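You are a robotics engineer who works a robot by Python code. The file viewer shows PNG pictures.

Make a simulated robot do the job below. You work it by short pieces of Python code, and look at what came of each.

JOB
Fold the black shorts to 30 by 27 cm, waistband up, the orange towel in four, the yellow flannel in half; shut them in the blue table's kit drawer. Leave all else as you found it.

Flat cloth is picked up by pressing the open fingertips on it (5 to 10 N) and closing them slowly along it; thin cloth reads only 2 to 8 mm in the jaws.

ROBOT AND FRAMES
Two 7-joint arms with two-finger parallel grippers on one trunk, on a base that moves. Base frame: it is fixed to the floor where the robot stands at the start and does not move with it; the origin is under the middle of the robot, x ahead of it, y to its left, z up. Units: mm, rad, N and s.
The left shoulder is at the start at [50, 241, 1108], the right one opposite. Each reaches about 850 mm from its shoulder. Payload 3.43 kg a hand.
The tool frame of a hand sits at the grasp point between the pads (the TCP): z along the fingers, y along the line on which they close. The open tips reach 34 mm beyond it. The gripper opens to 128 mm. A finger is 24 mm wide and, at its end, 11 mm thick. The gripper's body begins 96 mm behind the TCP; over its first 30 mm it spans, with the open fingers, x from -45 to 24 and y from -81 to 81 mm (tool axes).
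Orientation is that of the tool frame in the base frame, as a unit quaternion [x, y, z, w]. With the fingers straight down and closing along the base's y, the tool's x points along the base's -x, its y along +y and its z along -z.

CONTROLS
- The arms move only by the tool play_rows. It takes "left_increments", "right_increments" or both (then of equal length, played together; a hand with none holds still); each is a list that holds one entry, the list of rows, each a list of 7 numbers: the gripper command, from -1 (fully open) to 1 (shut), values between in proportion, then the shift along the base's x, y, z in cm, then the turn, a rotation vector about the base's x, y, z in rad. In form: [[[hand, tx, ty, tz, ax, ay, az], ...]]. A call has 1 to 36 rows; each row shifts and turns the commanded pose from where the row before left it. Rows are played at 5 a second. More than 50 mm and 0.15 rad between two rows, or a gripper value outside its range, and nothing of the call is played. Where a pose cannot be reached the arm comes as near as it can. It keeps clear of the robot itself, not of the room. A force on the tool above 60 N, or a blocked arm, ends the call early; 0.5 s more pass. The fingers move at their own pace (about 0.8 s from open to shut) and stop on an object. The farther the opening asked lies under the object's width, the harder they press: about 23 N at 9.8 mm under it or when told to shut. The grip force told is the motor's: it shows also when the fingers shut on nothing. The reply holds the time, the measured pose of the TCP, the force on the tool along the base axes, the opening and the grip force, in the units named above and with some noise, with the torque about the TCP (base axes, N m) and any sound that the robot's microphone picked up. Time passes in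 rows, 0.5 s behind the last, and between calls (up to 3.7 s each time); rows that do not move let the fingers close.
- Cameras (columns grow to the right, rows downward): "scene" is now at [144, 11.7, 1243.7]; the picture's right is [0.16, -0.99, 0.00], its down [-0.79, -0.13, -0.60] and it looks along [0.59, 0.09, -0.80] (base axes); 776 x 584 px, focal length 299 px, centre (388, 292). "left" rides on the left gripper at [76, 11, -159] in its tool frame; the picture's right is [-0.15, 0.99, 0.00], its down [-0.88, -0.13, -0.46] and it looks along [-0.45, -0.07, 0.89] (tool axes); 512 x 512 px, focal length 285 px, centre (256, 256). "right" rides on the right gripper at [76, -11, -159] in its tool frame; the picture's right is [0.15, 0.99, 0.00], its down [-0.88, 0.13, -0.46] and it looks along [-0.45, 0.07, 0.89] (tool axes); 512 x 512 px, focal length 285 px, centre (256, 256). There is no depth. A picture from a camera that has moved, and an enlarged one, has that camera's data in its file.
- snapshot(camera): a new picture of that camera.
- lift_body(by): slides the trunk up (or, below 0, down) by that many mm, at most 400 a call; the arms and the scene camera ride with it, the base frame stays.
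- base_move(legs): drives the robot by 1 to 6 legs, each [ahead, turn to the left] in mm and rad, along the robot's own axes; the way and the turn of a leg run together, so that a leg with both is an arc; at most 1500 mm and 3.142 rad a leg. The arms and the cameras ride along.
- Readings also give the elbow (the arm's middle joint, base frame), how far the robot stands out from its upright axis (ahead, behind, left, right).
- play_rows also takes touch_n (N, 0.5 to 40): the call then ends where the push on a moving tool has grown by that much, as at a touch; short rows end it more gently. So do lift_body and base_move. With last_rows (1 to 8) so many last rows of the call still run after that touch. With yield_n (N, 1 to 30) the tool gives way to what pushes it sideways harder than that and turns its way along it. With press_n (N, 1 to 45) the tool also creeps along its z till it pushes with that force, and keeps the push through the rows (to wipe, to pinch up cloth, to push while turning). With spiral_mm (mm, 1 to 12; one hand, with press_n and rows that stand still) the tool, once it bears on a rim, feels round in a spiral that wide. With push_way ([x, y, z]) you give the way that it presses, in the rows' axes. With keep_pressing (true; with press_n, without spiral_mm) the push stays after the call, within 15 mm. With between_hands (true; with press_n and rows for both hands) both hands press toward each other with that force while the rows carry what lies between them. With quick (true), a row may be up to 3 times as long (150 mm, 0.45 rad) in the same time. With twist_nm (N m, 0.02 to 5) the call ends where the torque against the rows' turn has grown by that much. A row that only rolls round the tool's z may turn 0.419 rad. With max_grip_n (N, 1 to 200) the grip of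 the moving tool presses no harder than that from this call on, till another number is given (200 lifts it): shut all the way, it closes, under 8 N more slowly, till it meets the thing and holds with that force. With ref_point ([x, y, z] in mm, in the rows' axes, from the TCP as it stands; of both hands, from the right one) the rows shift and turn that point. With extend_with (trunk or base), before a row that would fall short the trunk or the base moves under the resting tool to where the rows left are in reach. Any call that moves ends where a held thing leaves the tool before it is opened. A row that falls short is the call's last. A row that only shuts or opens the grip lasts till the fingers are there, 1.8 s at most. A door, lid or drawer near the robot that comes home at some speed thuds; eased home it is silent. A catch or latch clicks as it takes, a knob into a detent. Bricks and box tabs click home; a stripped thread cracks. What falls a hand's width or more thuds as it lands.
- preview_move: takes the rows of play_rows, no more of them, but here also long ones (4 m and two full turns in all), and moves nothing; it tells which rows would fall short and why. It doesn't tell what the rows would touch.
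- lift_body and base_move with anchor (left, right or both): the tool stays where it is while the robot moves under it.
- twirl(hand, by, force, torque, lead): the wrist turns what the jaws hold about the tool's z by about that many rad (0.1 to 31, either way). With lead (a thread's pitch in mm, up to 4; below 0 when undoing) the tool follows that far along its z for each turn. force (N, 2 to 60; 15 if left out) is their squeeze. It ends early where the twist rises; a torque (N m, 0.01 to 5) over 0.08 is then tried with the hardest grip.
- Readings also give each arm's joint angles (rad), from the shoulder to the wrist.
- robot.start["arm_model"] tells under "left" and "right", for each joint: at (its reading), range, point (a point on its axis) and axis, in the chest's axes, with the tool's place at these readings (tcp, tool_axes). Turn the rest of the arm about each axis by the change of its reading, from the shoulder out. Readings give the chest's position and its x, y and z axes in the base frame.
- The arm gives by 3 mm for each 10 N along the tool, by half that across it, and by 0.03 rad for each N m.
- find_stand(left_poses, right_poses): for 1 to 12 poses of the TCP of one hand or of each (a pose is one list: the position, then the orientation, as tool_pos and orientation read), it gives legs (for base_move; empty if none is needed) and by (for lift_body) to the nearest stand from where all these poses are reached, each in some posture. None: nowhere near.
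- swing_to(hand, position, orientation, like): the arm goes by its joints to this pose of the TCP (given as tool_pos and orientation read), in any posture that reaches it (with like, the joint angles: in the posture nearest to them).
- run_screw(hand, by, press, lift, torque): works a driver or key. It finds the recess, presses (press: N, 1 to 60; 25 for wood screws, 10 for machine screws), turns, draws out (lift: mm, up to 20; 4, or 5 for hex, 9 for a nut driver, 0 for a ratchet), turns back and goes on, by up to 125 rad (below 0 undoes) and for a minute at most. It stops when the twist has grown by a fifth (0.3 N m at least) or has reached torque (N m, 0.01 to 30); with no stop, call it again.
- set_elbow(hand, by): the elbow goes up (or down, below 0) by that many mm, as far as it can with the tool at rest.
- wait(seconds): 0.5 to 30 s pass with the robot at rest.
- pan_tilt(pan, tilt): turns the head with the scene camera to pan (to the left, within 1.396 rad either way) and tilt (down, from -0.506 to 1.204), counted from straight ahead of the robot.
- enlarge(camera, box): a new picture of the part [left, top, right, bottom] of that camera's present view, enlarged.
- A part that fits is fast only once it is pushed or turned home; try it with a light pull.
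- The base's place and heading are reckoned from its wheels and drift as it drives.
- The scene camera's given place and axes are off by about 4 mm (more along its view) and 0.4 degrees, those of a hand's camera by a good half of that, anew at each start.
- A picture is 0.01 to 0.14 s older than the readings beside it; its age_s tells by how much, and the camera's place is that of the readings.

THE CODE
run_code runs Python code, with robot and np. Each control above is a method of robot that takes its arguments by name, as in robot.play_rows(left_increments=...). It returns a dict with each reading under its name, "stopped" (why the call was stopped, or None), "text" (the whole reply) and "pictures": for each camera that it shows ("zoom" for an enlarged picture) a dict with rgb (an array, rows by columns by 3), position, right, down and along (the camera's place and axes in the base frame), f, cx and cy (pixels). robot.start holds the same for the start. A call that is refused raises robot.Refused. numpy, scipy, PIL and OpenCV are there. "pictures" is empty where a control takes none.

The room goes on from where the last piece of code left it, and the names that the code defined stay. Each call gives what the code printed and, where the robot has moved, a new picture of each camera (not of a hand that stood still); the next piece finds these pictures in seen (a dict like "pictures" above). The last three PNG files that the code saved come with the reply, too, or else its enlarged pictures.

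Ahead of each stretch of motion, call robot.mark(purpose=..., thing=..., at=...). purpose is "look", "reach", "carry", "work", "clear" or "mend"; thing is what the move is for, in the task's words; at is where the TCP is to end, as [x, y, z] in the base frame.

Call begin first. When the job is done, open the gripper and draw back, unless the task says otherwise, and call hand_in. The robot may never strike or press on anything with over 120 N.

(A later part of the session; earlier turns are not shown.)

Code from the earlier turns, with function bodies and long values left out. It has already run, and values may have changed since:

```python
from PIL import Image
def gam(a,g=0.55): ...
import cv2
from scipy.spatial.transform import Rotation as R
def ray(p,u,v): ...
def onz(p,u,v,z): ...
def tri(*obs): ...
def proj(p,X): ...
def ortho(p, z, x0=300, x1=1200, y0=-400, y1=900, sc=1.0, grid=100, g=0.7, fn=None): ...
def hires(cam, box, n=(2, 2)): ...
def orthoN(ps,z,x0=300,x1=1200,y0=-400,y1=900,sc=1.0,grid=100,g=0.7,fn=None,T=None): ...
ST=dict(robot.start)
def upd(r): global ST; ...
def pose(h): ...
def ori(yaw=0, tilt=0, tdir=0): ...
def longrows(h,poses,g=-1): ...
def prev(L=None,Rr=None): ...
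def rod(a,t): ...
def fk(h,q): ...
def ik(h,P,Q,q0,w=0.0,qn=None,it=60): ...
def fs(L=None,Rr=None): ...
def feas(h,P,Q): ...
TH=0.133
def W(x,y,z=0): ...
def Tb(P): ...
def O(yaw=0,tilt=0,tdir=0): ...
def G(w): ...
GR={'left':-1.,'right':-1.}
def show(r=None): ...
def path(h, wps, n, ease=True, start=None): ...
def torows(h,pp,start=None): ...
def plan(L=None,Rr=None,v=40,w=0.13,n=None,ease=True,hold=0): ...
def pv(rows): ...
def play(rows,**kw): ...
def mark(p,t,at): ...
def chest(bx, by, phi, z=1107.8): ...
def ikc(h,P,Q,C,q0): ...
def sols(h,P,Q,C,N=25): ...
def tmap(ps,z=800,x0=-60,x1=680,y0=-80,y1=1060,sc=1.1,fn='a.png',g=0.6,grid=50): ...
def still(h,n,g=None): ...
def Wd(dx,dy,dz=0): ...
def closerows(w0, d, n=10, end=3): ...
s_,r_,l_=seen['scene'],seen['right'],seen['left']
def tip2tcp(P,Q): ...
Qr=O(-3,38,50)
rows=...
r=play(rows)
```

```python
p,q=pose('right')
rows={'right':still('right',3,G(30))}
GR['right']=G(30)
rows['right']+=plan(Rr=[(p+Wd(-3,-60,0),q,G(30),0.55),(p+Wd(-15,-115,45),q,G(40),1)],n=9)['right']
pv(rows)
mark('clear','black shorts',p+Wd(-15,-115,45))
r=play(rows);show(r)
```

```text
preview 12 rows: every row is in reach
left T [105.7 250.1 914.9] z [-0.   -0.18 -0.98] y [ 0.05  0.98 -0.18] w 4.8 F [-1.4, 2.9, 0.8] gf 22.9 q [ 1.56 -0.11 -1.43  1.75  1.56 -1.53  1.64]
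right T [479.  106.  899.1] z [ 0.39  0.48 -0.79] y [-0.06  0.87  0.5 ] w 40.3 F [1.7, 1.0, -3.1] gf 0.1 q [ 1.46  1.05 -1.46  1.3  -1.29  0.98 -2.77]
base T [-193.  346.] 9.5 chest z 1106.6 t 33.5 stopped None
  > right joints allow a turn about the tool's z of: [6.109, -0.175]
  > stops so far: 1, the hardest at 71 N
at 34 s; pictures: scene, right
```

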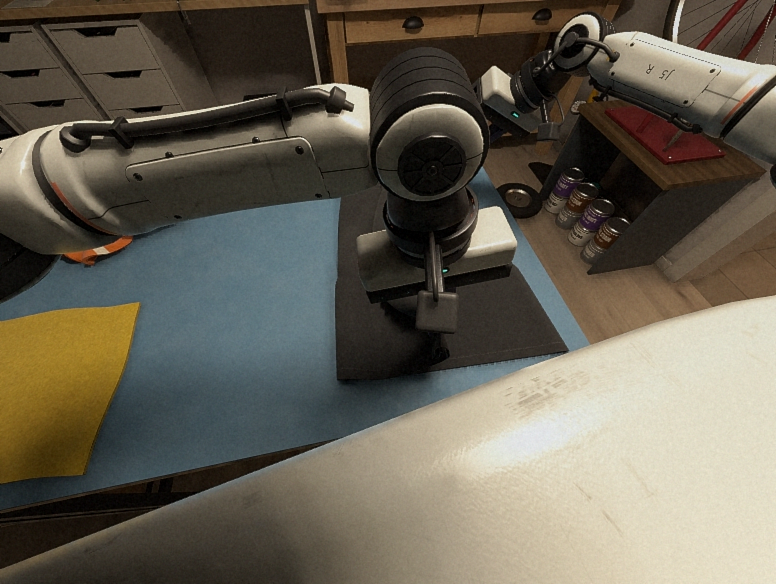

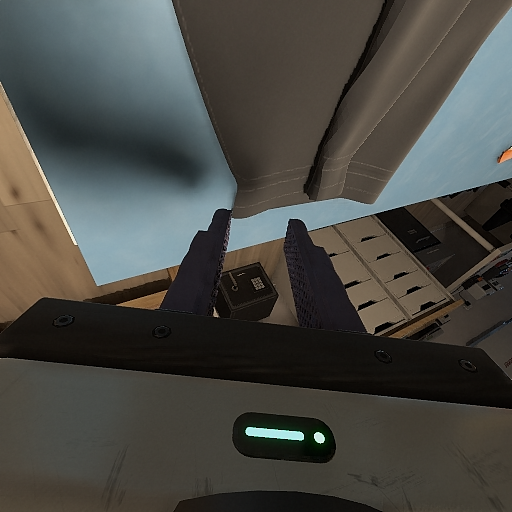

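```python
z=robot.enlarge(camera='right',box=[200,20,460,280])['pictures']['zoom'];Image.fromarray(gam(z['rgb'],.5)[::-1,::-1]).save('a.png')
tmap([seen['right'],z],z=808,x0=250,x1=620,y0=-20,y1=450,sc=1.8,fn='b.png');
```

```text
at 34 s; pictures: a.png, b.png
```

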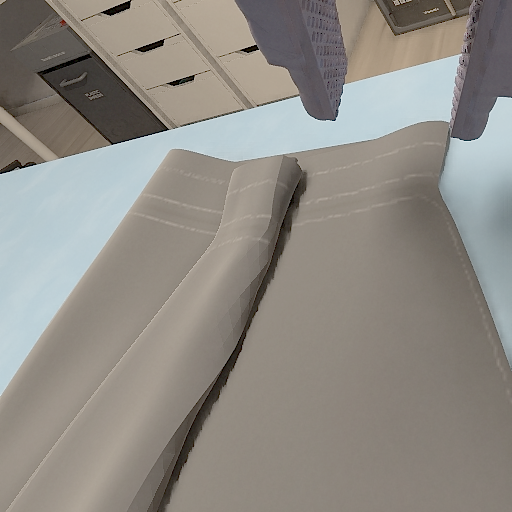

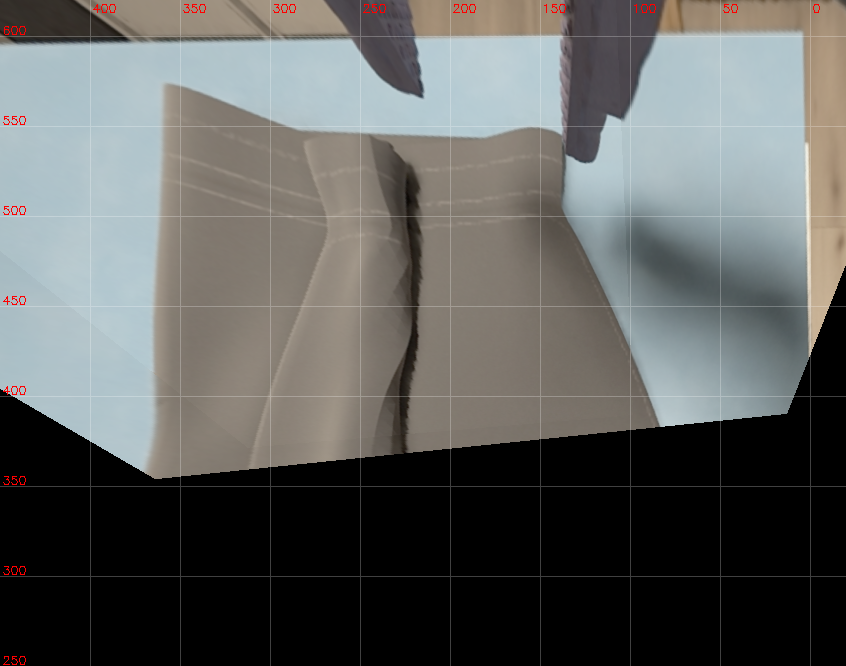

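```python
def curC():
    b=ST['robot x, y, heading'];return np.array([b[0],b[1],0]),R.from_euler('z',b[2])
def feasat(h,P,Q,stand,dz=0):
    o,Rb=W(stand[0],stand[1],0),R.from_euler('z',TH+np.radians(stand[2]));oc,Rc=curC()
    M=Rc*Rb.inv();return feas(h,oc+M.apply(np.array(P)-o)-[0,0,dz],M*Q)
for phi in(-5,-12,-20,-28):
    st=(-193,346,phi)
    print(phi,[[int(feasat('left',W(100,y,842),O(0,t,-90),st)) for t in(0,10,20)] for y in(125,80,40)],
      [int(feasat('right',W(490,255,842),O(0,t,0),st)) for t in(10,20,30,40)],[int(feasat('right',W(350,250,842),O(0,t,0),st)) for t in(0,10,20)])
```

```text
-5 [[0, 1, 1], [0, 0, 1], [0, 0, 0]] [0, 0, 0, 0] [0, 0, 1]
-12 [[1, 1, 1], [0, 1, 1], [0, 0, 1]] [0, 0, 0, 0] [0, 0, 1]
-20 [[1, 1, 1], [0, 1, 1], [0, 0, 1]] [0, 0, 0, 0] [0, 0, 0]
-28 [[1, 1, 1], [1, 1, 1], [0, 1, 1]] [0, 0, 0, 0] [0, 0, 0]
at 34 s; pictures: scene
```

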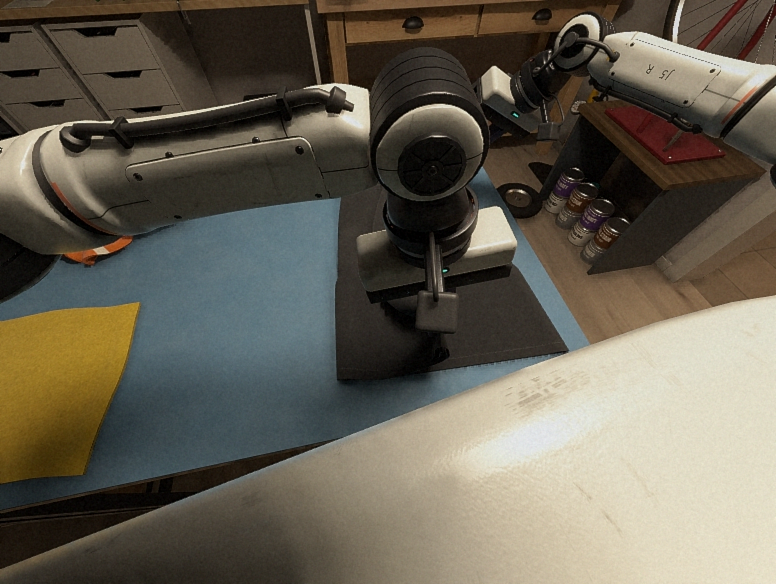

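```python
Ql=O(-3,12,-90);tgt=tip2tcp(W(108,127,814),Ql)
mark('work','black shorts, lay hem on hem',tgt)
r=upd(robot.base_move(legs=[[0,-0.38]],anchor='left'));show(r)
rows=plan(L=[(W(107,180,890),O(-3,11,-90),1),(tgt,Ql,1)],n=8,hold=1)
if 'every row' in pv(rows):
    r=play(rows);show(r)
```

```text
left T [105.5 246.6 915.2] z [-0.01 -0.17 -0.99] y [ 0.06  0.98 -0.17] w 4.8 F [0.4, -0.8, 1.0] gf 23.2 q [ 1.55  0.27 -1.41  2.05  1.56 -1.56  1.94]
right T [ 338.1 -133.1  898.7] z [ 0.54  0.29 -0.79] y [0.28 0.82 0.49] w 40.3 F [0.4, -1.1, -2.2] gf 0.0 q [ 1.49  1.05 -1.52  1.3  -1.27  0.96 -2.77]
base T [-197.  345.] -12.7 chest z 1105.1 t 37.4 stopped None
  > stops so far: 1, the hardest at 71 N
preview 9 rows: every row is in reach
left T [107.4 134.5 847.5] z [ 0.   -0.21 -0.98] y [ 0.05  0.98 -0.21] w 4.8 F [0.8, 3.0, 2.5] gf 23.5 q [ 1.44 -0.04 -1.54  1.68  1.37 -1.43  1.89]
right T [ 338.  -133.1  898.8] z [ 0.54  0.28 -0.79] y [0.28 0.82 0.49] w 40.3 F [0.4, -0.3, -1.9] gf 0.0 q [ 1.49  1.05 -1.52  1.3  -1.27  0.96 -2.77]
base T [-197.  345.] -12.7 chest z 1105.1 t 39.5 stopped None
  > left joints allow a turn about the tool's z of: [4.887, -1.396]
  > stops so far: 1, the hardest at 71 N
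at 40 s; pictures: scene, right, left
```

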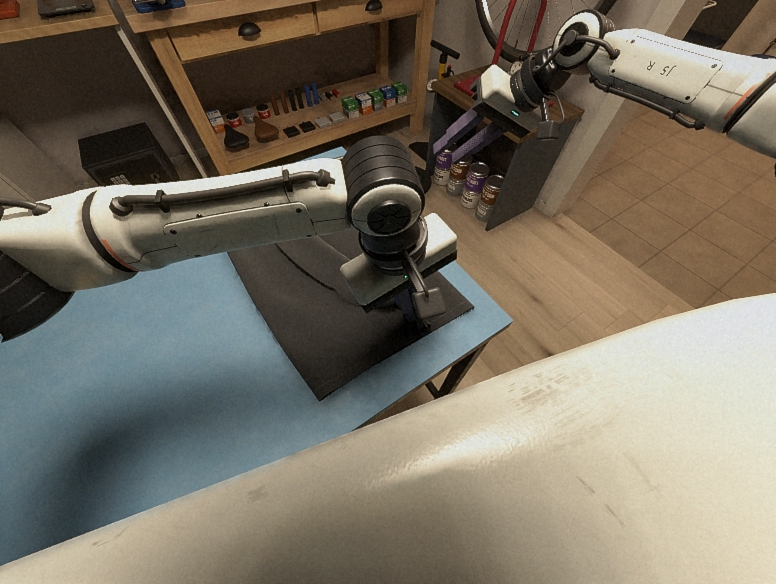

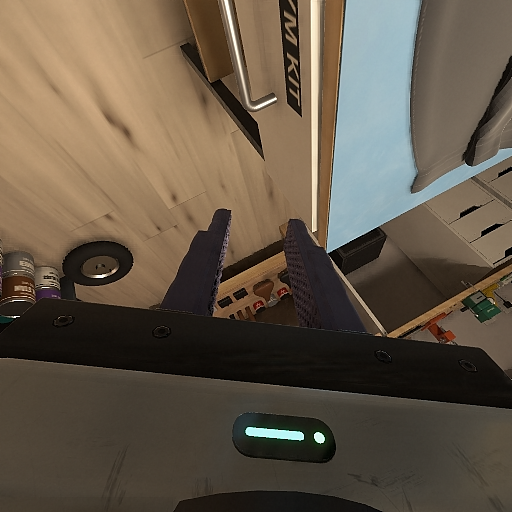

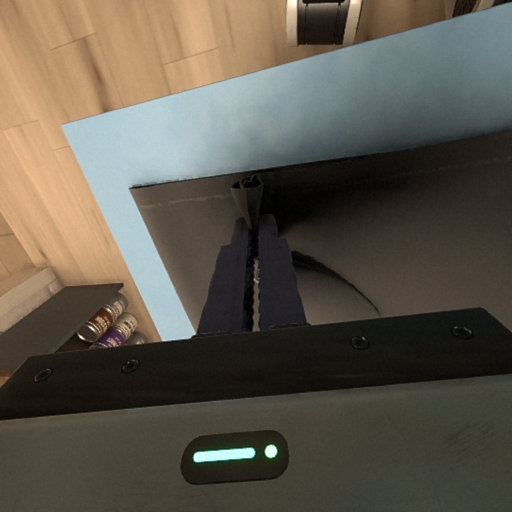

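```python
S2=dict(seen)
tl=hires('scene',[200,200,520,440],(2,1))
tmap([S2['scene']]+tl,z=805,x0=-20,x1=620,y0=-40,y1=460,sc=1.4,fn='a.png',g=.5)
z=robot.enlarge(camera='left',box=[110,130,410,380])['pictures']['zoom'];Image.fromarray(gam(z['rgb'],.45)[::-1,::-1]).save('b.png')
zd=robot.enlarge(camera='right',box=[160,0,400,240])['pictures']['zoom'];Image.fromarray(gam(zd['rgb'],.7)).save('c.png')
```

```text
at 40 s; pictures: a.png, b.png, c.png
```

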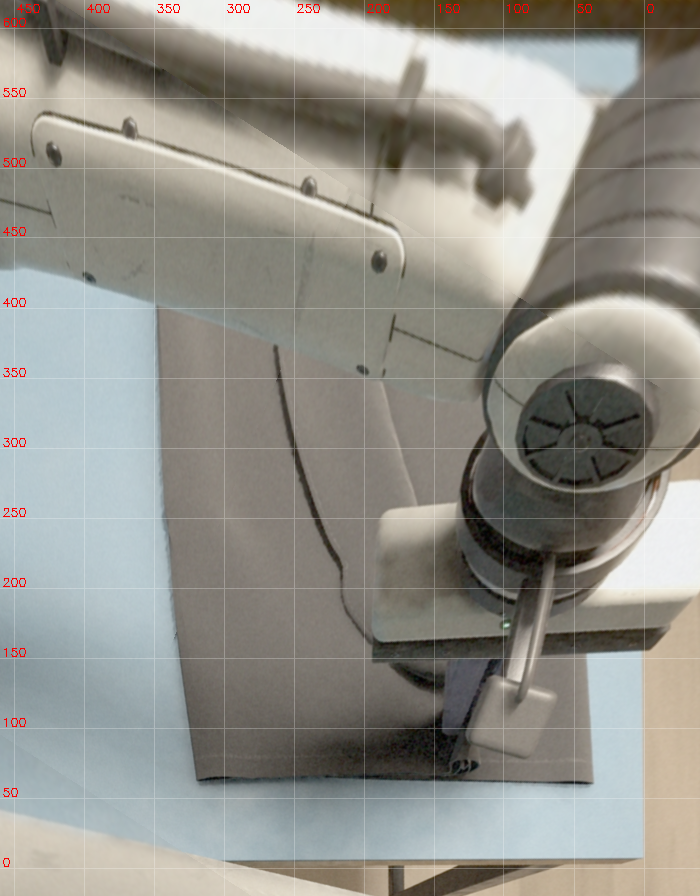

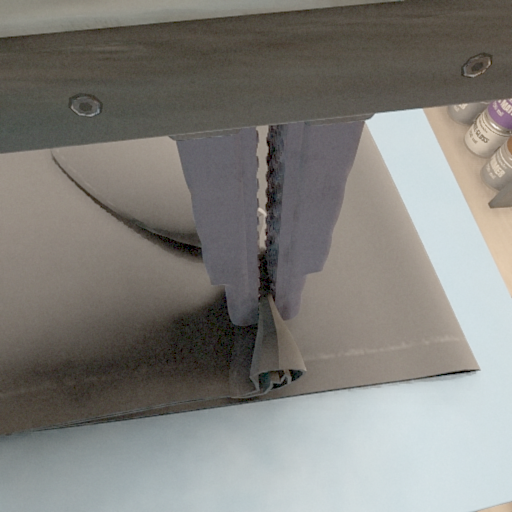

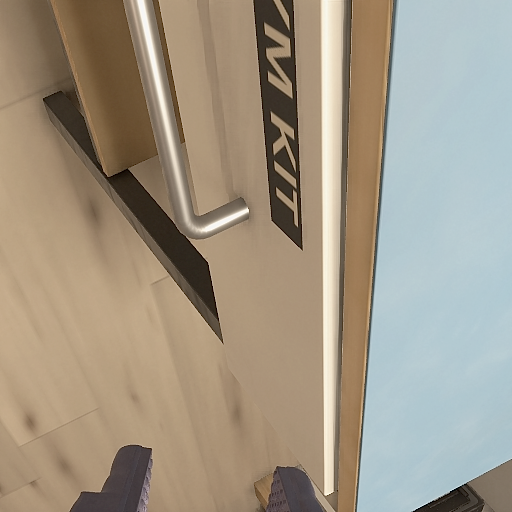

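```python
def fing2tcp(P,Q,w,side=1):
    # TCP such that the lowest edge of the +y (side=1) fingertip is at P
    return np.array(P)-Q.apply([0,side*(w/2+8),34])
p,q=pose('left');f0=Tb(p+q.apply([0,2.4+8,34]));print(f0)
wp=[]
for (dy,z,t,w,u) in[(0,806.5,12,4.8,.15),(-3,806.5,13,45,.35),(-45,806,17,60,.65),(-88,805,21,60,.9),(-98,830,22,60,1)]:
    Q=O(-3,t,-90);wp.append((fing2tcp(W(f0[0]-2*u,f0[1]+dy,z),Q,w),Q,1 if w<5 else G(w),u))
rows=plan(L=wp,n=20,ease=False)
for r_ in rows['left']:
    if 0.75<r_[0]<1: r_[0]=G(16)
if 'every row' in pv(rows):
    mark('work','black shorts, smooth the edge outward',wp[-1][0])
    r=play(rows);show(r)
```

```text
[108.08474973 137.6314187  812.08578302]
preview 20 rows: every row is in reach
left T [104.2  16.3 876. ] z [-0.   -0.37 -0.93] y [ 0.05  0.93 -0.37] w 61.0 F [0.6, 1.7, -0.1] gf 0.0 q [ 1.44 -0.3  -1.48  1.32  1.32 -1.3   1.78]
right T [ 338.  -133.2  898.6] z [ 0.54  0.28 -0.79] y [0.28 0.82 0.49] w 40.3 F [2.1, 0.6, -1.6] gf 0.0 q [ 1.49  1.05 -1.52  1.3  -1.27  0.96 -2.77]
base T [-197.  345.] -12.7 chest z 1104.7 t 44.0 stopped None
  > left joints allow a turn about the tool's z of: [4.712, -1.222]
  > stops so far: 1, the hardest at 71 N
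at 44 s; pictures: scene, left
```

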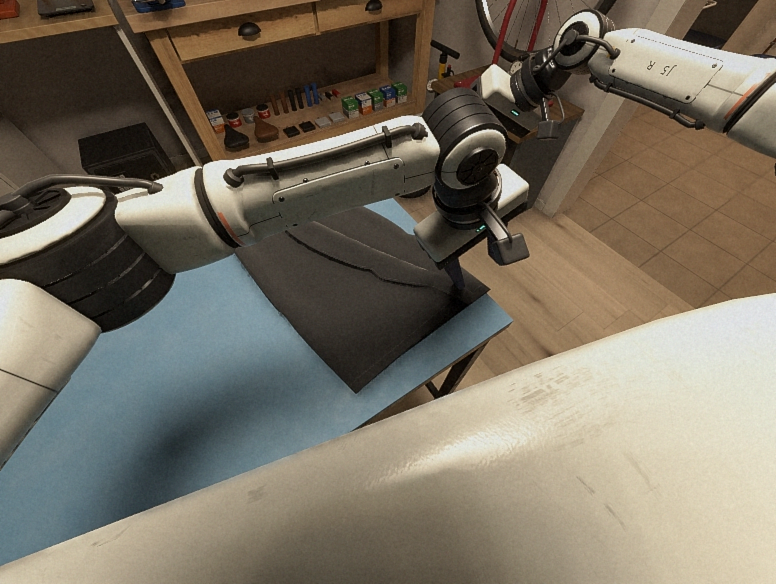

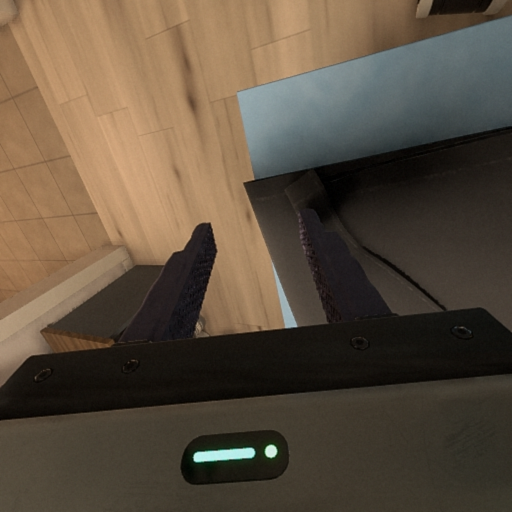

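```python
S3=dict(seen)
tl=hires('scene',[220,190,520,410],(2,1))
tmap([S3['scene']]+tl,z=805,x0=-20,x1=620,y0=-40,y1=460,sc=1.4,fn='a.png',g=.5)
z=robot.enlarge(camera='left',box=[220,110,500,340])['pictures']['zoom'];Image.fromarray(gam(z['rgb'],.45)[::-1,::-1]).save('b.png')
z=robot.enlarge(camera='right',box=[380,0,512,220])['pictures']['zoom'];Image.fromarray(gam(z['rgb'],.5)[::-1,::-1]).save('c.png')
```

```text
at 44 s; pictures: a.png, b.png, c.png
```

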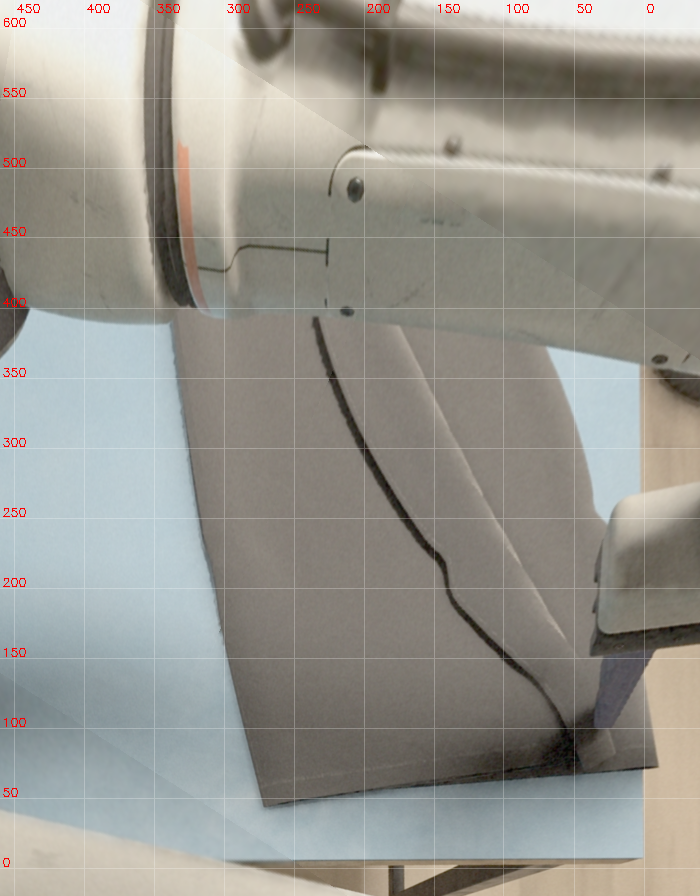

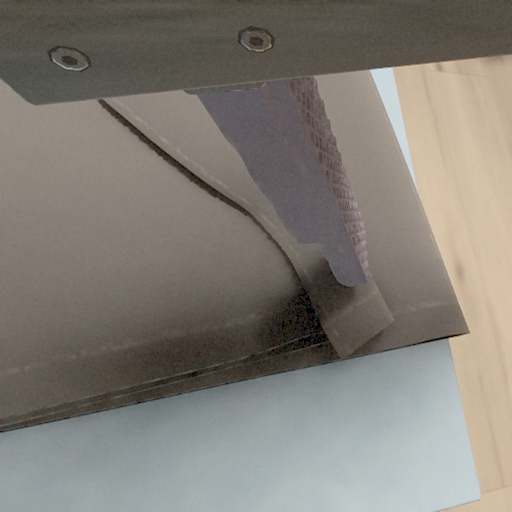

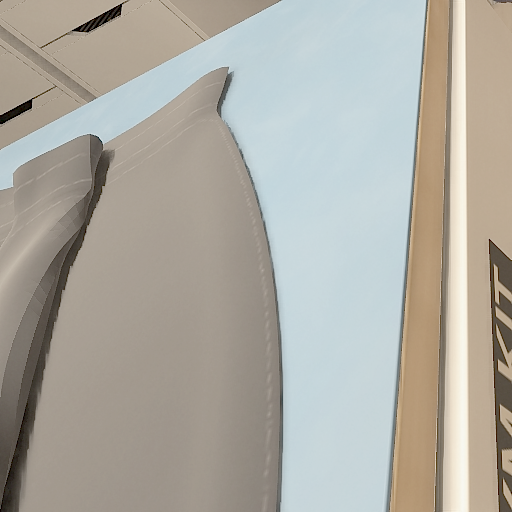

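```python
mark('mend','black shorts, turned-back edge',W(480,262,885))
QL=O(12,16,12);QR=O(28)
rows=plan(L=[(W(230,170,930),O(4,10,-60),G(40)),(W(400,350,925),O(22,14,22),G(34))],v=45)
if 'every row' in pv(rows):
    r=play(rows)
    r=upd(robot.base_move(legs=[[0,-0.2]]));show(r)
    rows=plan(L=[(tip2tcp(W(495,250,848),QL),QL,G(34))],Rr=[(W(215,-60,925),O(14,15,50),G(34)),(W(205,122,882),QR,G(34))],v=45)
    if 'every row' in pv(rows):
        r=play(rows);show(r)
```

```text
preview 13 rows: every row is in reach
left T [389.2 228.  924.9] z [ 0.24  0.04 -0.97] y [-0.18  0.98 -0.  ] w 36.0 F [1.6, -0.7, 3.1] gf 0.0 q [ 1.64  0.37 -1.52  1.31  1.37 -1.66  1.53]
right T [ 229.3 -232.6  898.4] z [ 0.59  0.17 -0.79] y [0.44 0.75 0.49] w 40.3 F [-0.6, 0.4, -1.3] gf 0.0 q [ 1.51  1.05 -1.54  1.3  -1.26  0.96 -2.78]
base T [-198.  344.] -24.4 chest z 1104.0 t 48.5 stopped None
  > stops so far: 1, the hardest at 71 N
preview 16 rows: right hand would fall short: row 8, 9 (row 8: joint 7 at its end (1 is at the shoulder); short by 21.0 mm and 0.105 rad; another posture of the arm reaches the last pose; with extend_with the robot looks for a place from which the rows are in reach)
at 48 s; pictures: scene, right, left
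```

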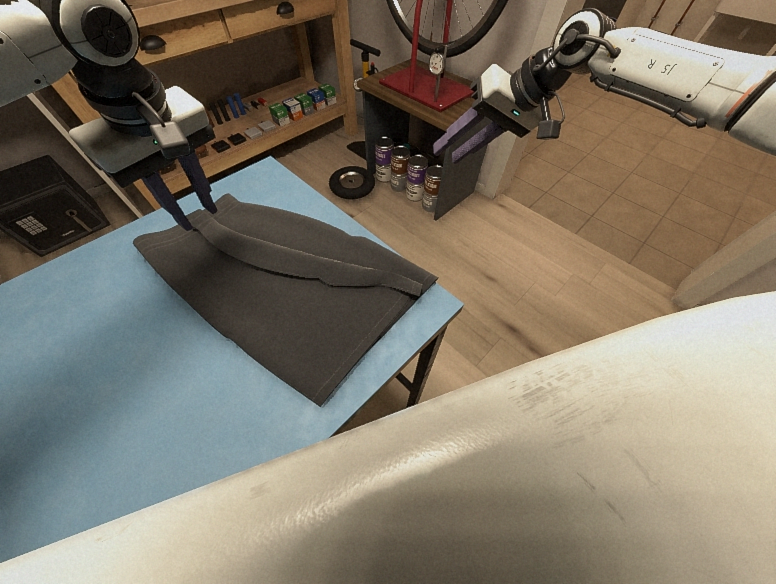

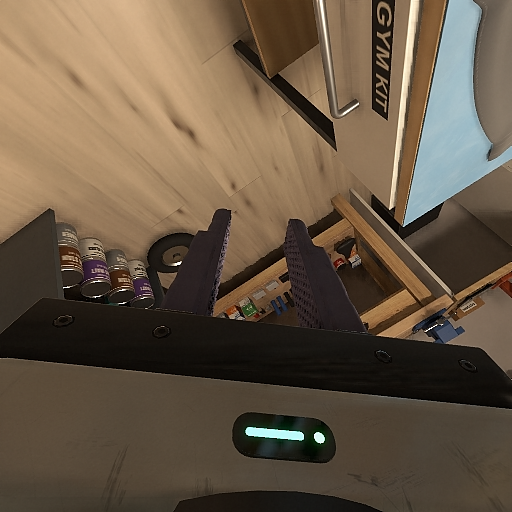

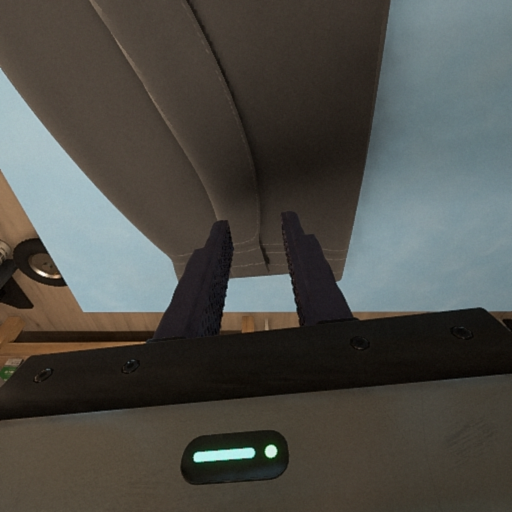

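```python
S4=dict(seen)
tl=hires('scene',[120,170,460,420],(2,2))
tmap([S4['scene']]+tl,z=808,x0=-20,x1=620,y0=-40,y1=460,sc=1.5,fn='a.png',g=.5)
zl=robot.enlarge(camera='left',box=[150,130,370,350])['pictures']['zoom']
tmap([S4['left'],zl],z=808,x0=-20,x1=620,y0=-40,y1=460,sc=1.5,fn='b.png',g=.5)
zd2=robot.enlarge(camera='right',box=[230,0,470,240])['pictures']['zoom'];Image.fromarray(gam(zd2['rgb'],.7)).save('c.png')
```

```text
at 48 s; pictures: a.png, b.png, c.png
```

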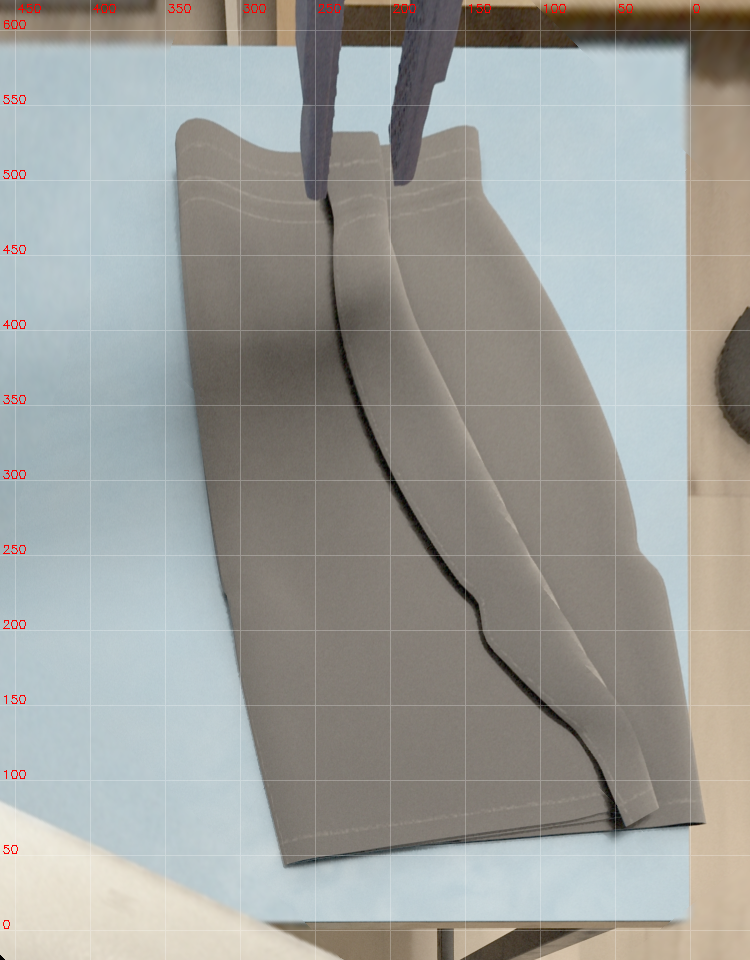

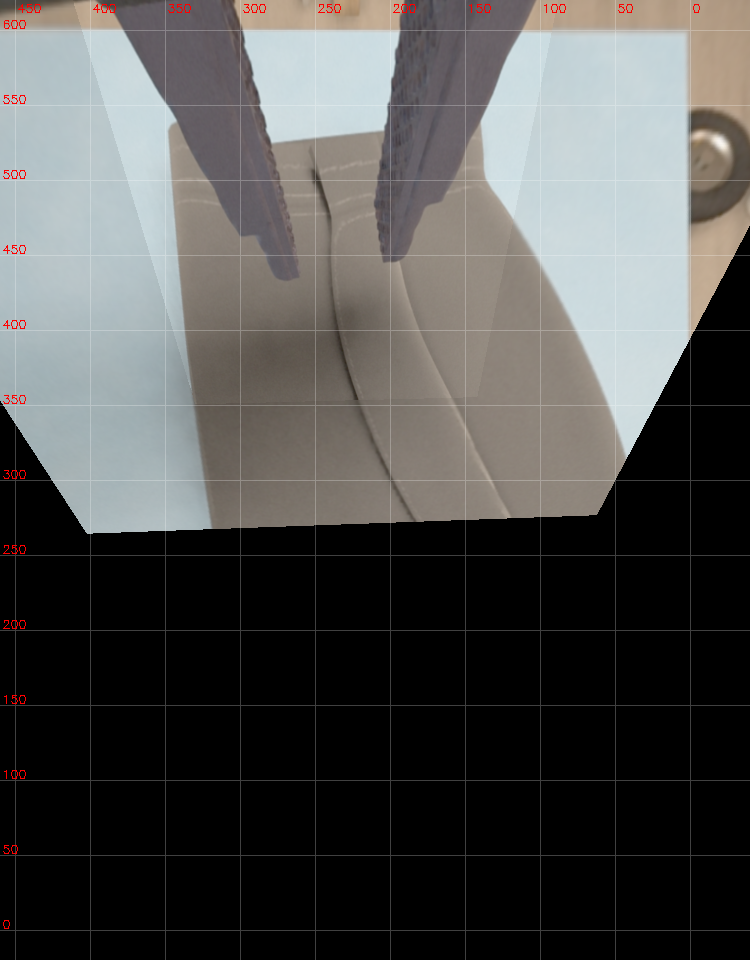

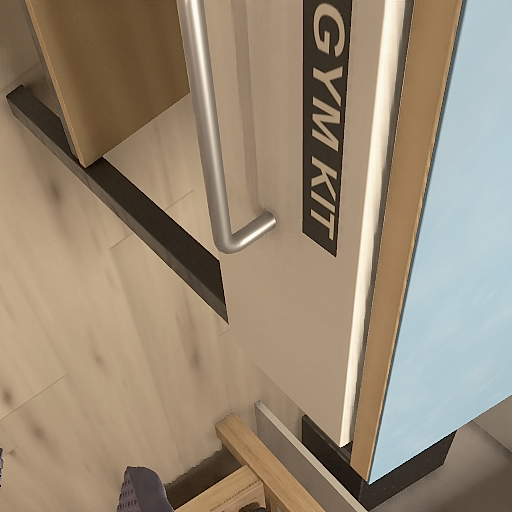

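```python
print('handle corner',[ (Tb(X).round(),e) for X,e in [tri((zd,192,229),(zd2,226,246))]],'post base',[ (Tb(X).round(),e) for X,e in [tri((zd,246,208),(zd2,272,220))]])
print('front far top',[ (Tb(X).round(),e) for X,e in [tri((zd,324,493),(zd2,340,446))]],'label',[ (Tb(X).round(),e) for X,e in [tri((zd,302,248),(zd2,335,256))]])
def low2tcp(P,Q):
    # TCP such that the lowest edge (in the finger's width) of the tips is at P
    x=Q.apply([1,0,0]);s_=-np.sign(x[2])*min(1,abs(x[2])/0.05)
    return np.array(P)-Q.apply([s_*11,0,34])
def nrm(yaw): return np.array([np.sin(np.radians(yaw)),-np.cos(np.radians(yaw))])
QL=O(12,12,12);QR=O(24);EL=np.array([450,238.]);ER=np.array([185,130.]);nL=nrm(12);nR=nrm(24)
rows=plan(L=[(low2tcp(W(*(EL+12*nL),832),QL),QL,G(30))],Rr=[(W(205,-50,925),O(-2,15,50),G(30)),(W(195,80,905),O(14,3,50),G(30)),(low2tcp(W(*(ER+12*nR),832),QR),QR,G(30))],v=45)
if 'every row' in pv(rows):
    r=play(rows);show(r)
    for c,n in(('left','a.png'),('right','b.png')):
        z=robot.enlarge(camera=c,box=[150,90,370,310])['pictures']['zoom'];Image.fromarray(gam(z['rgb'],.5)).save(n);globals()['z_'+c]=z
```

```text
handle corner [(array([398., -44., 676.]), [np.float64(1.1), np.float64(1.1)])] post base [(array([396., -12., 682.]), [np.float64(1.0), np.float64(1.0)])]
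front far top [(array([583., -10., 766.]), [np.float64(1.0), np.float64(1.0)])] label [(array([386., -13., 746.]), [np.float64(0.9), np.float64(0.9)])]
preview 13 rows: every row is in reach
left T [456.  227.3 867.5] z [ 0.21  0.04 -0.98] y [-0.2   0.98 -0.  ] w 30.0 F [1.1, -0.5, 0.7] gf 0.1 q [ 1.54  0.26 -1.53  0.92  1.32 -1.52  1.3 ]
right T [189.5 119.  866.3] z [-0.  0. -1.] y [-0.4   0.91  0.  ] w 30.5 F [0.0, -2.2, -2.8] gf 0.1 q [ 1.67  0.35 -1.7   1.66 -1.48  1.47 -2.69]
base T [-198.  344.] -24.4 chest z 1103.6 t 51.5 stopped None
  > left joints allow a turn about the tool's z of: [4.189, -1.745]
  > right joints allow a turn about the tool's z of: [5.76, -0.175]
  > stops so far: 1, the hardest at 71 N
at 51 s; pictures: scene, right, left, a.png, b.png
```

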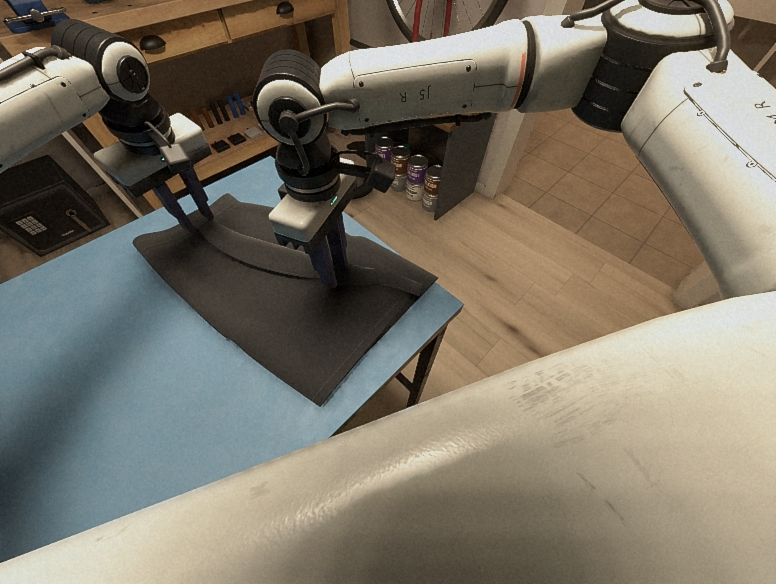

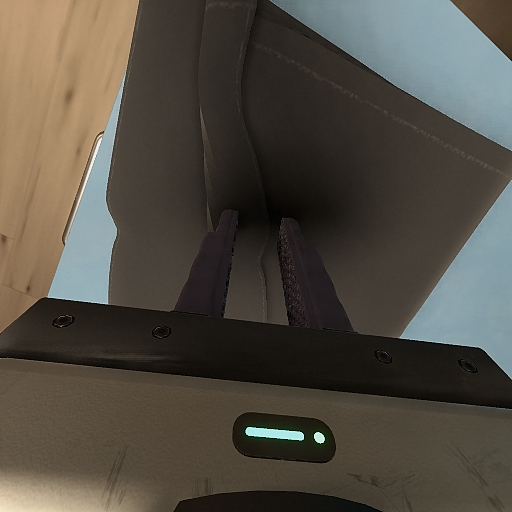

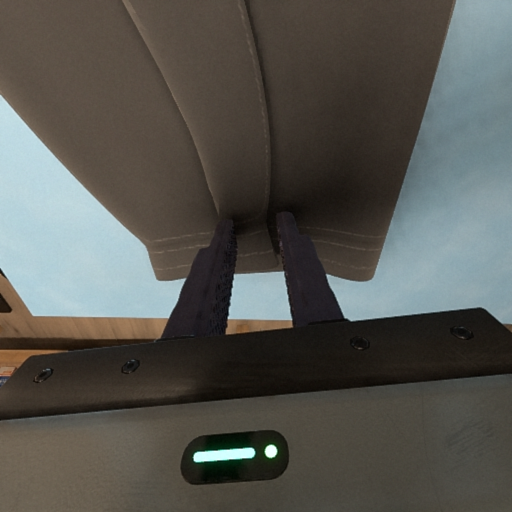

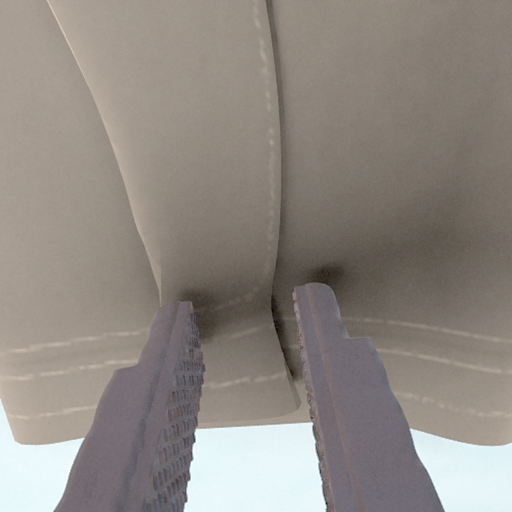

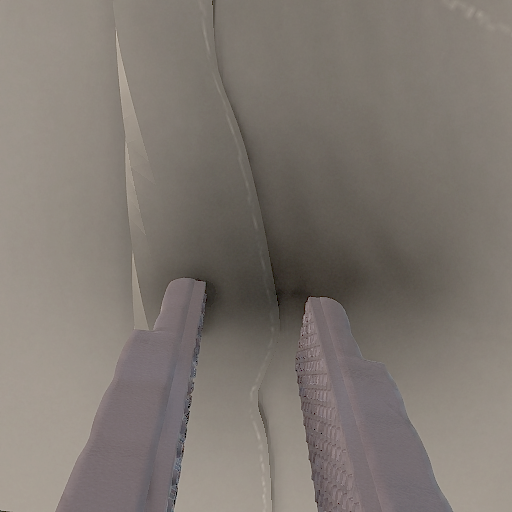

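```python
def foot(p,tcp,Q,w,col=(255,0,0),im=None,g=.5):
    im=np.ascontiguousarray(gam(p['rgb'],g)) if im is None else im
    for s_ in(1,-1):
        pts=np.array([proj(p,tcp+Q.apply([a,s_*(w/2+b),34])) for a,b in[(-12,0),(12,0),(12,11),(-12,11)]])
        cv2.polylines(im,[np.round(pts).astype(np.int32)],True,col,1)
    return im
for h,z,n in(('left',z_left,'a.png'),('right',z_right,'b.png')):
    p,q=pose(h)
    im=foot(z,p,q,30,(0,255,0));im=foot(z,p+[0,0,-25],q,30,im=im);Image.fromarray(im).save(n)
# heights of flap corners: left cam now vs scene
X,e=tri((z_left,299,409),(zl,*proj(zl,W(522,253,808))));print(Tb(X),e)
X,e=tri((z_right,256,395),(seen['scene'],*proj(S4['scene'],W(218,142,808))));print(Tb(X),e)
for z in(806,812): print([Tb(onz(z_left,*uv,z)).round() for uv in[(277,250),(271,300),(160,290),(299,409)]],[Tb(onz(z_right,*uv,z)).round() for uv in[(278,320),(265,250),(256,395),(135,300)]])
```

```text
[499.71100845 250.34511785 831.5       ] [np.float64(0.5), np.float64(0.5)]
[218.59653609 142.26874011 808.1       ] [np.float64(0.8), np.float64(0.8)]
[array([452., 240., 806.]), array([471., 240., 806.]), array([469., 201., 806.]), array([522., 256., 806.])] [array([191., 134., 806.]), array([172., 116., 806.]), array([220., 143., 806.]), array([211.,  87., 806.])]
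[array([448., 240., 812.]), array([468., 239., 812.]), array([465., 201., 812.]), array([517., 254., 812.])] [array([189., 132., 812.]), array([171., 115., 812.]), array([218., 142., 812.]), array([209.,  87., 812.])]
at 51 s; pictures: a.png, b.png
```

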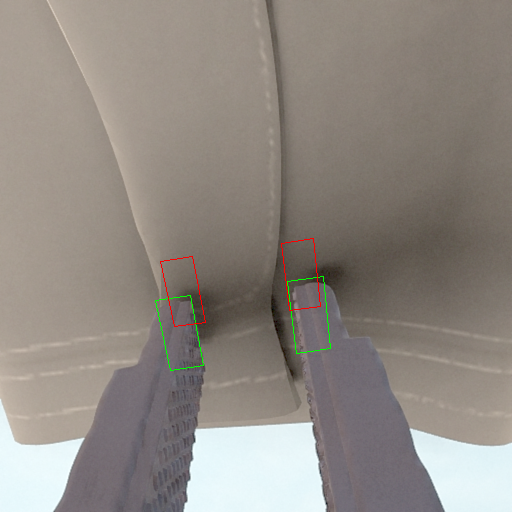

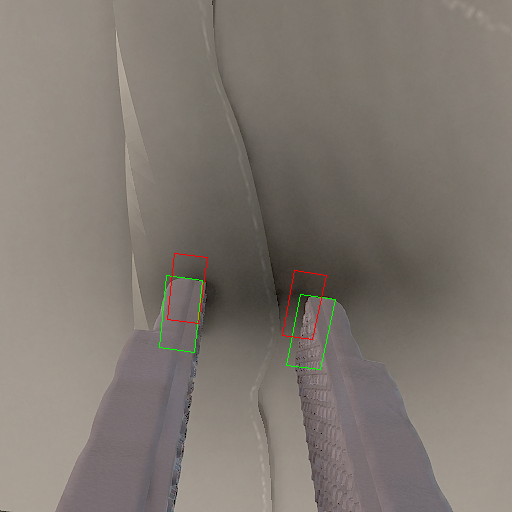

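```python
EL=np.array([438,238.5])
tL=low2tcp(W(*(EL+12*nL),807.5),QL);tR=low2tcp(W(*(ER+14*nR),807),QR)
print(ST['left_ft_force'],ST['right_ft_force'])
r=play(plan(L=[(tL,QL,G(30))],Rr=[(tR,QR,G(30))],n=5,hold=3));show(r)
for c,n in(('left','a.png'),('right','b.png')):
    z=robot.enlarge(camera=c,box=[170,120,350,300])['pictures']['zoom'];Image.fromarray(gam(z['rgb'],.45)).save(n)
```

```text
[1.1, -0.5, 0.7] [0.0, -2.2, -2.8]
left T [443.9 227.3 843.3] z [ 0.2   0.04 -0.98] y [-0.21  0.98  0.  ] w 30.0 F [1.9, -0.4, 1.1] gf 0.1 q [ 1.5   0.28 -1.53  0.98  1.31 -1.5   1.35]
right T [190.9 117.5 842.3] z [ 0.  0. -1.] y [-0.41  0.91  0.  ] w 30.2 F [-1.0, -1.2, 2.1] gf 0.0 q [ 1.65  0.34 -1.74  1.65 -1.51  1.42 -2.69]
base T [-198.  344.] -24.4 chest z 1104.0 t 53.2 stopped None
  > left joints allow a turn about the tool's z of: [4.363, -1.745]
  > right joints allow a turn about the tool's z of: [5.76, -0.175]
  > stops so far: 1, the hardest at 71 N
at 53 s; pictures: scene, right, left, a.png, b.png
```

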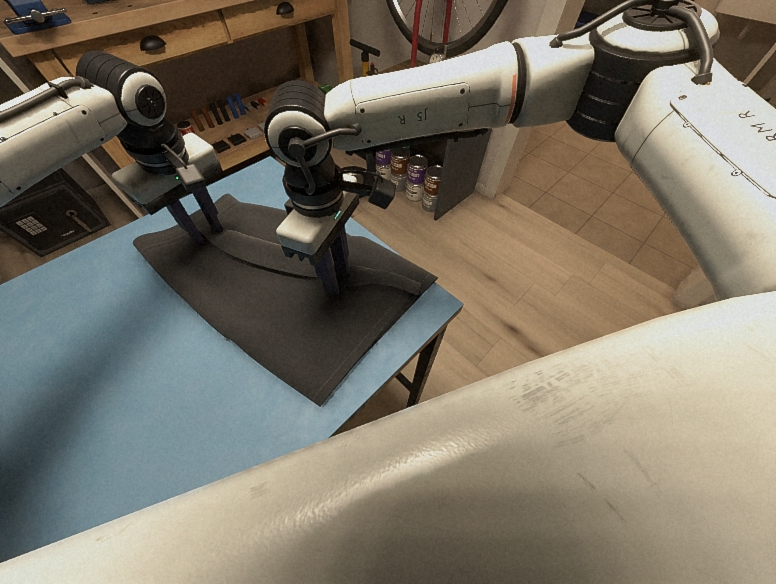

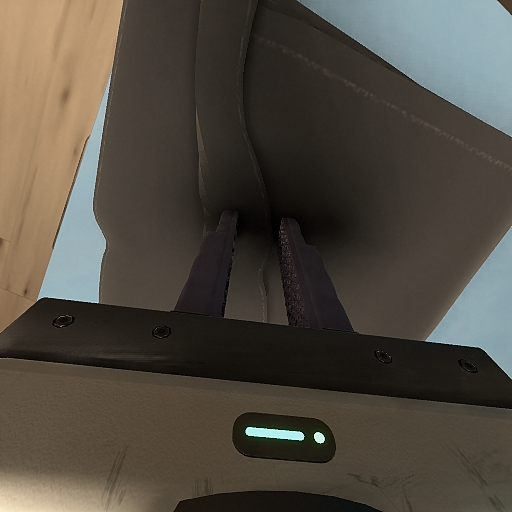

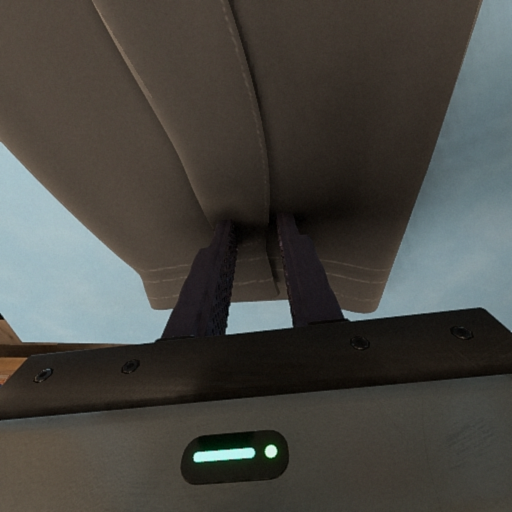

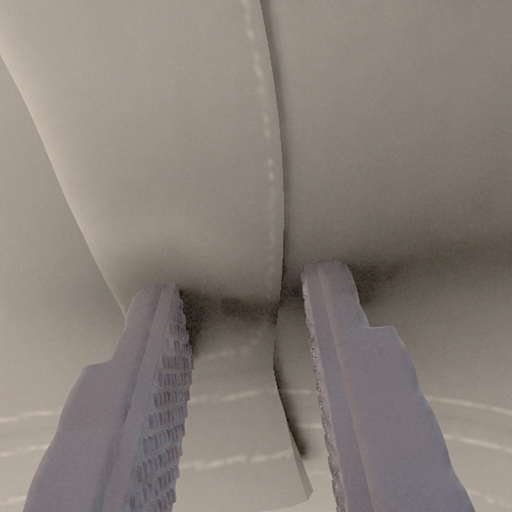

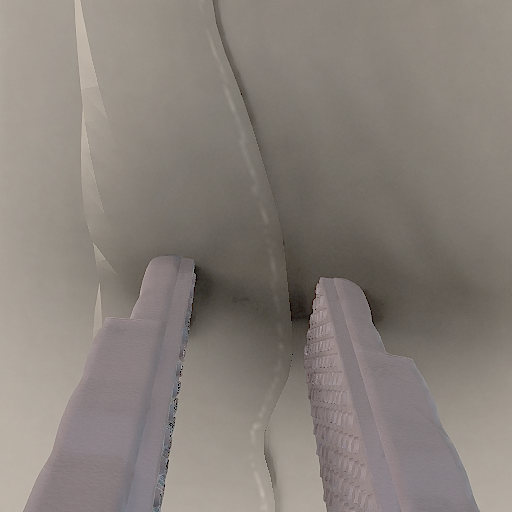

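```python
def leanabout(P,Q,pt_tool,ang):
    c=P+Q.apply(pt_tool);Q2=Q*R.from_rotvec([np.radians(ang),0,0]);return c-Q2.apply(pt_tool),Q2
rows={}
for h,n_,dz in(('left',nL,-1.2),('right',nR,-0.3)):
    p,q=pose(h)
    P2,Q2=leanabout(p,q,[0,-20,34],3.5)
    assert Q2.apply([0,1,0])[2]<0
    rs=torows(h,path(h,[(P2+[0,0,dz if h=='left' else 0],Q2,G(30))],2))
    for w,s_ in zip([25,20,15,10,0,0,0],[0,.25,.25,.25,.25,0,0]): rs.append([G(w),*map(float,Wd(*(n_*11),-0.5)*s_/10),0.,0.,0.])
    rows[h]=rs
r=play(rows);show(r)
for c,n in(('left','a.png'),('right','b.png')):
    z=robot.enlarge(camera=c,box=[170,120,350,300])['pictures']['zoom'];Image.fromarray(gam(z['rgb'],.45)).save(n)
```

```text
left T [445.7 219.  841. ] z [ 0.21 -0.02 -0.98] y [-0.2   0.98 -0.06] w 3.6 F [0.4, 2.4, 1.9] gf 5.1 q [ 1.48  0.3  -1.51  1.01  1.3  -1.45  1.36]
right T [193.7 111.4 840.7] z [ 0.03 -0.06 -1.  ] y [-0.41  0.91 -0.06] w 3.1 F [-2.0, 0.8, 2.0] gf 3.7 q [ 1.66  0.33 -1.77  1.66 -1.56  1.42 -2.66]
base T [-198.  344.] -24.4 chest z 1104.0 t 55.9 stopped None
  > left joints allow a turn about the tool's z of: [4.363, -1.745]
  > right joints allow a turn about the tool's z of: [5.585, -0.349]
  > stops so far: 1, the hardest at 71 N
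at 56 s; pictures: scene, right, left, a.png, b.png
```

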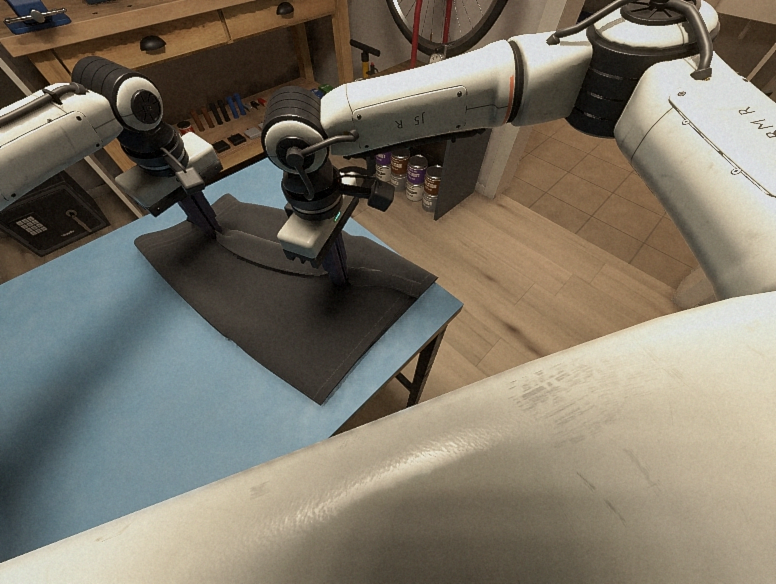

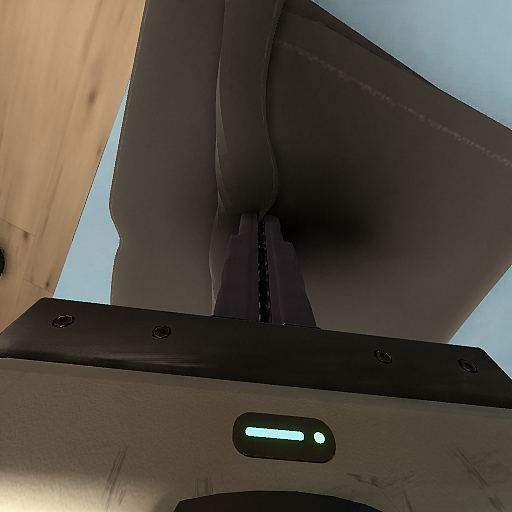

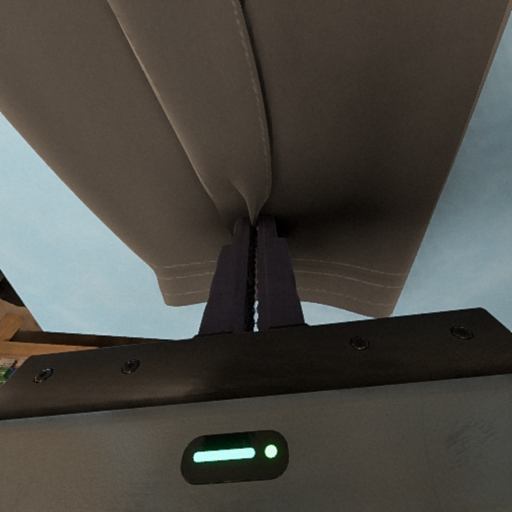

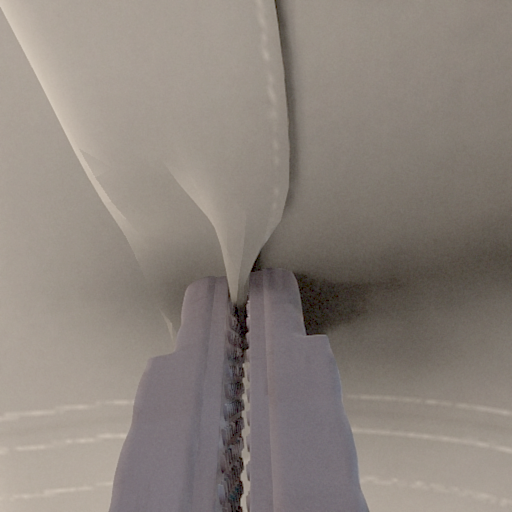

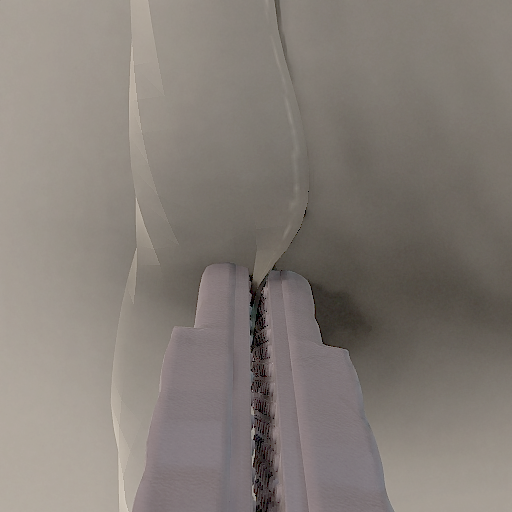

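```python
QL2=O(14,22,14);QR2=O(16,10,106)
rows=plan(L=[(tip2tcp(W(453,210,832),O(12,15,5)),O(12,15,5),1,.25),(tip2tcp(W(457,182,843),O(13,19,10)),O(13,19,10),1,.6),(tip2tcp(W(462,154,821),QL2),QL2,1,1)],
 Rr=[(tip2tcp(W(199,99,835),O(22)),O(22),1,.25),(tip2tcp(W(212,66,850),O(19,5,108)),O(19,5,108),1,.6),(tip2tcp(W(226,34,820),QR2),QR2,1,1)],n=11,hold=1)
rows={h:still(h,1,1)+x for h,x in rows.items()}
if 'every row' in pv(rows):
    mark('work','black shorts, open out the edge',tip2tcp(W(226,34,820),QR2))
    r=play(rows);show(r)
```

```text
preview 13 rows: every row is in reach
left T [449.8 150.9 851.8] z [ 0.36  0.09 -0.93] y [-0.24  0.97  0.  ] w 3.6 F [0.9, -0.1, 2.8] gf 4.9 q [ 1.52 -0.03 -1.6   0.66  1.18 -1.44  1.4 ]
right T [228.   26.9 851.7] z [-0.04  0.17 -0.99] y [-0.27  0.95  0.17] w 2.9 F [-1.5, 0.6, -0.3] gf 2.8 q [ 1.59  0.46 -1.66  1.33 -1.36  1.46 -2.99]
base T [-198.  344.] -24.4 chest z 1103.8 t 59.6 stopped None
  > left joints allow a turn about the tool's z of: [4.363, -1.571]
  > right joints allow a turn about the tool's z of: [6.283, 0.0]
  > stops so far: 1, the hardest at 71 N
at 60 s; pictures: scene, right, left
```

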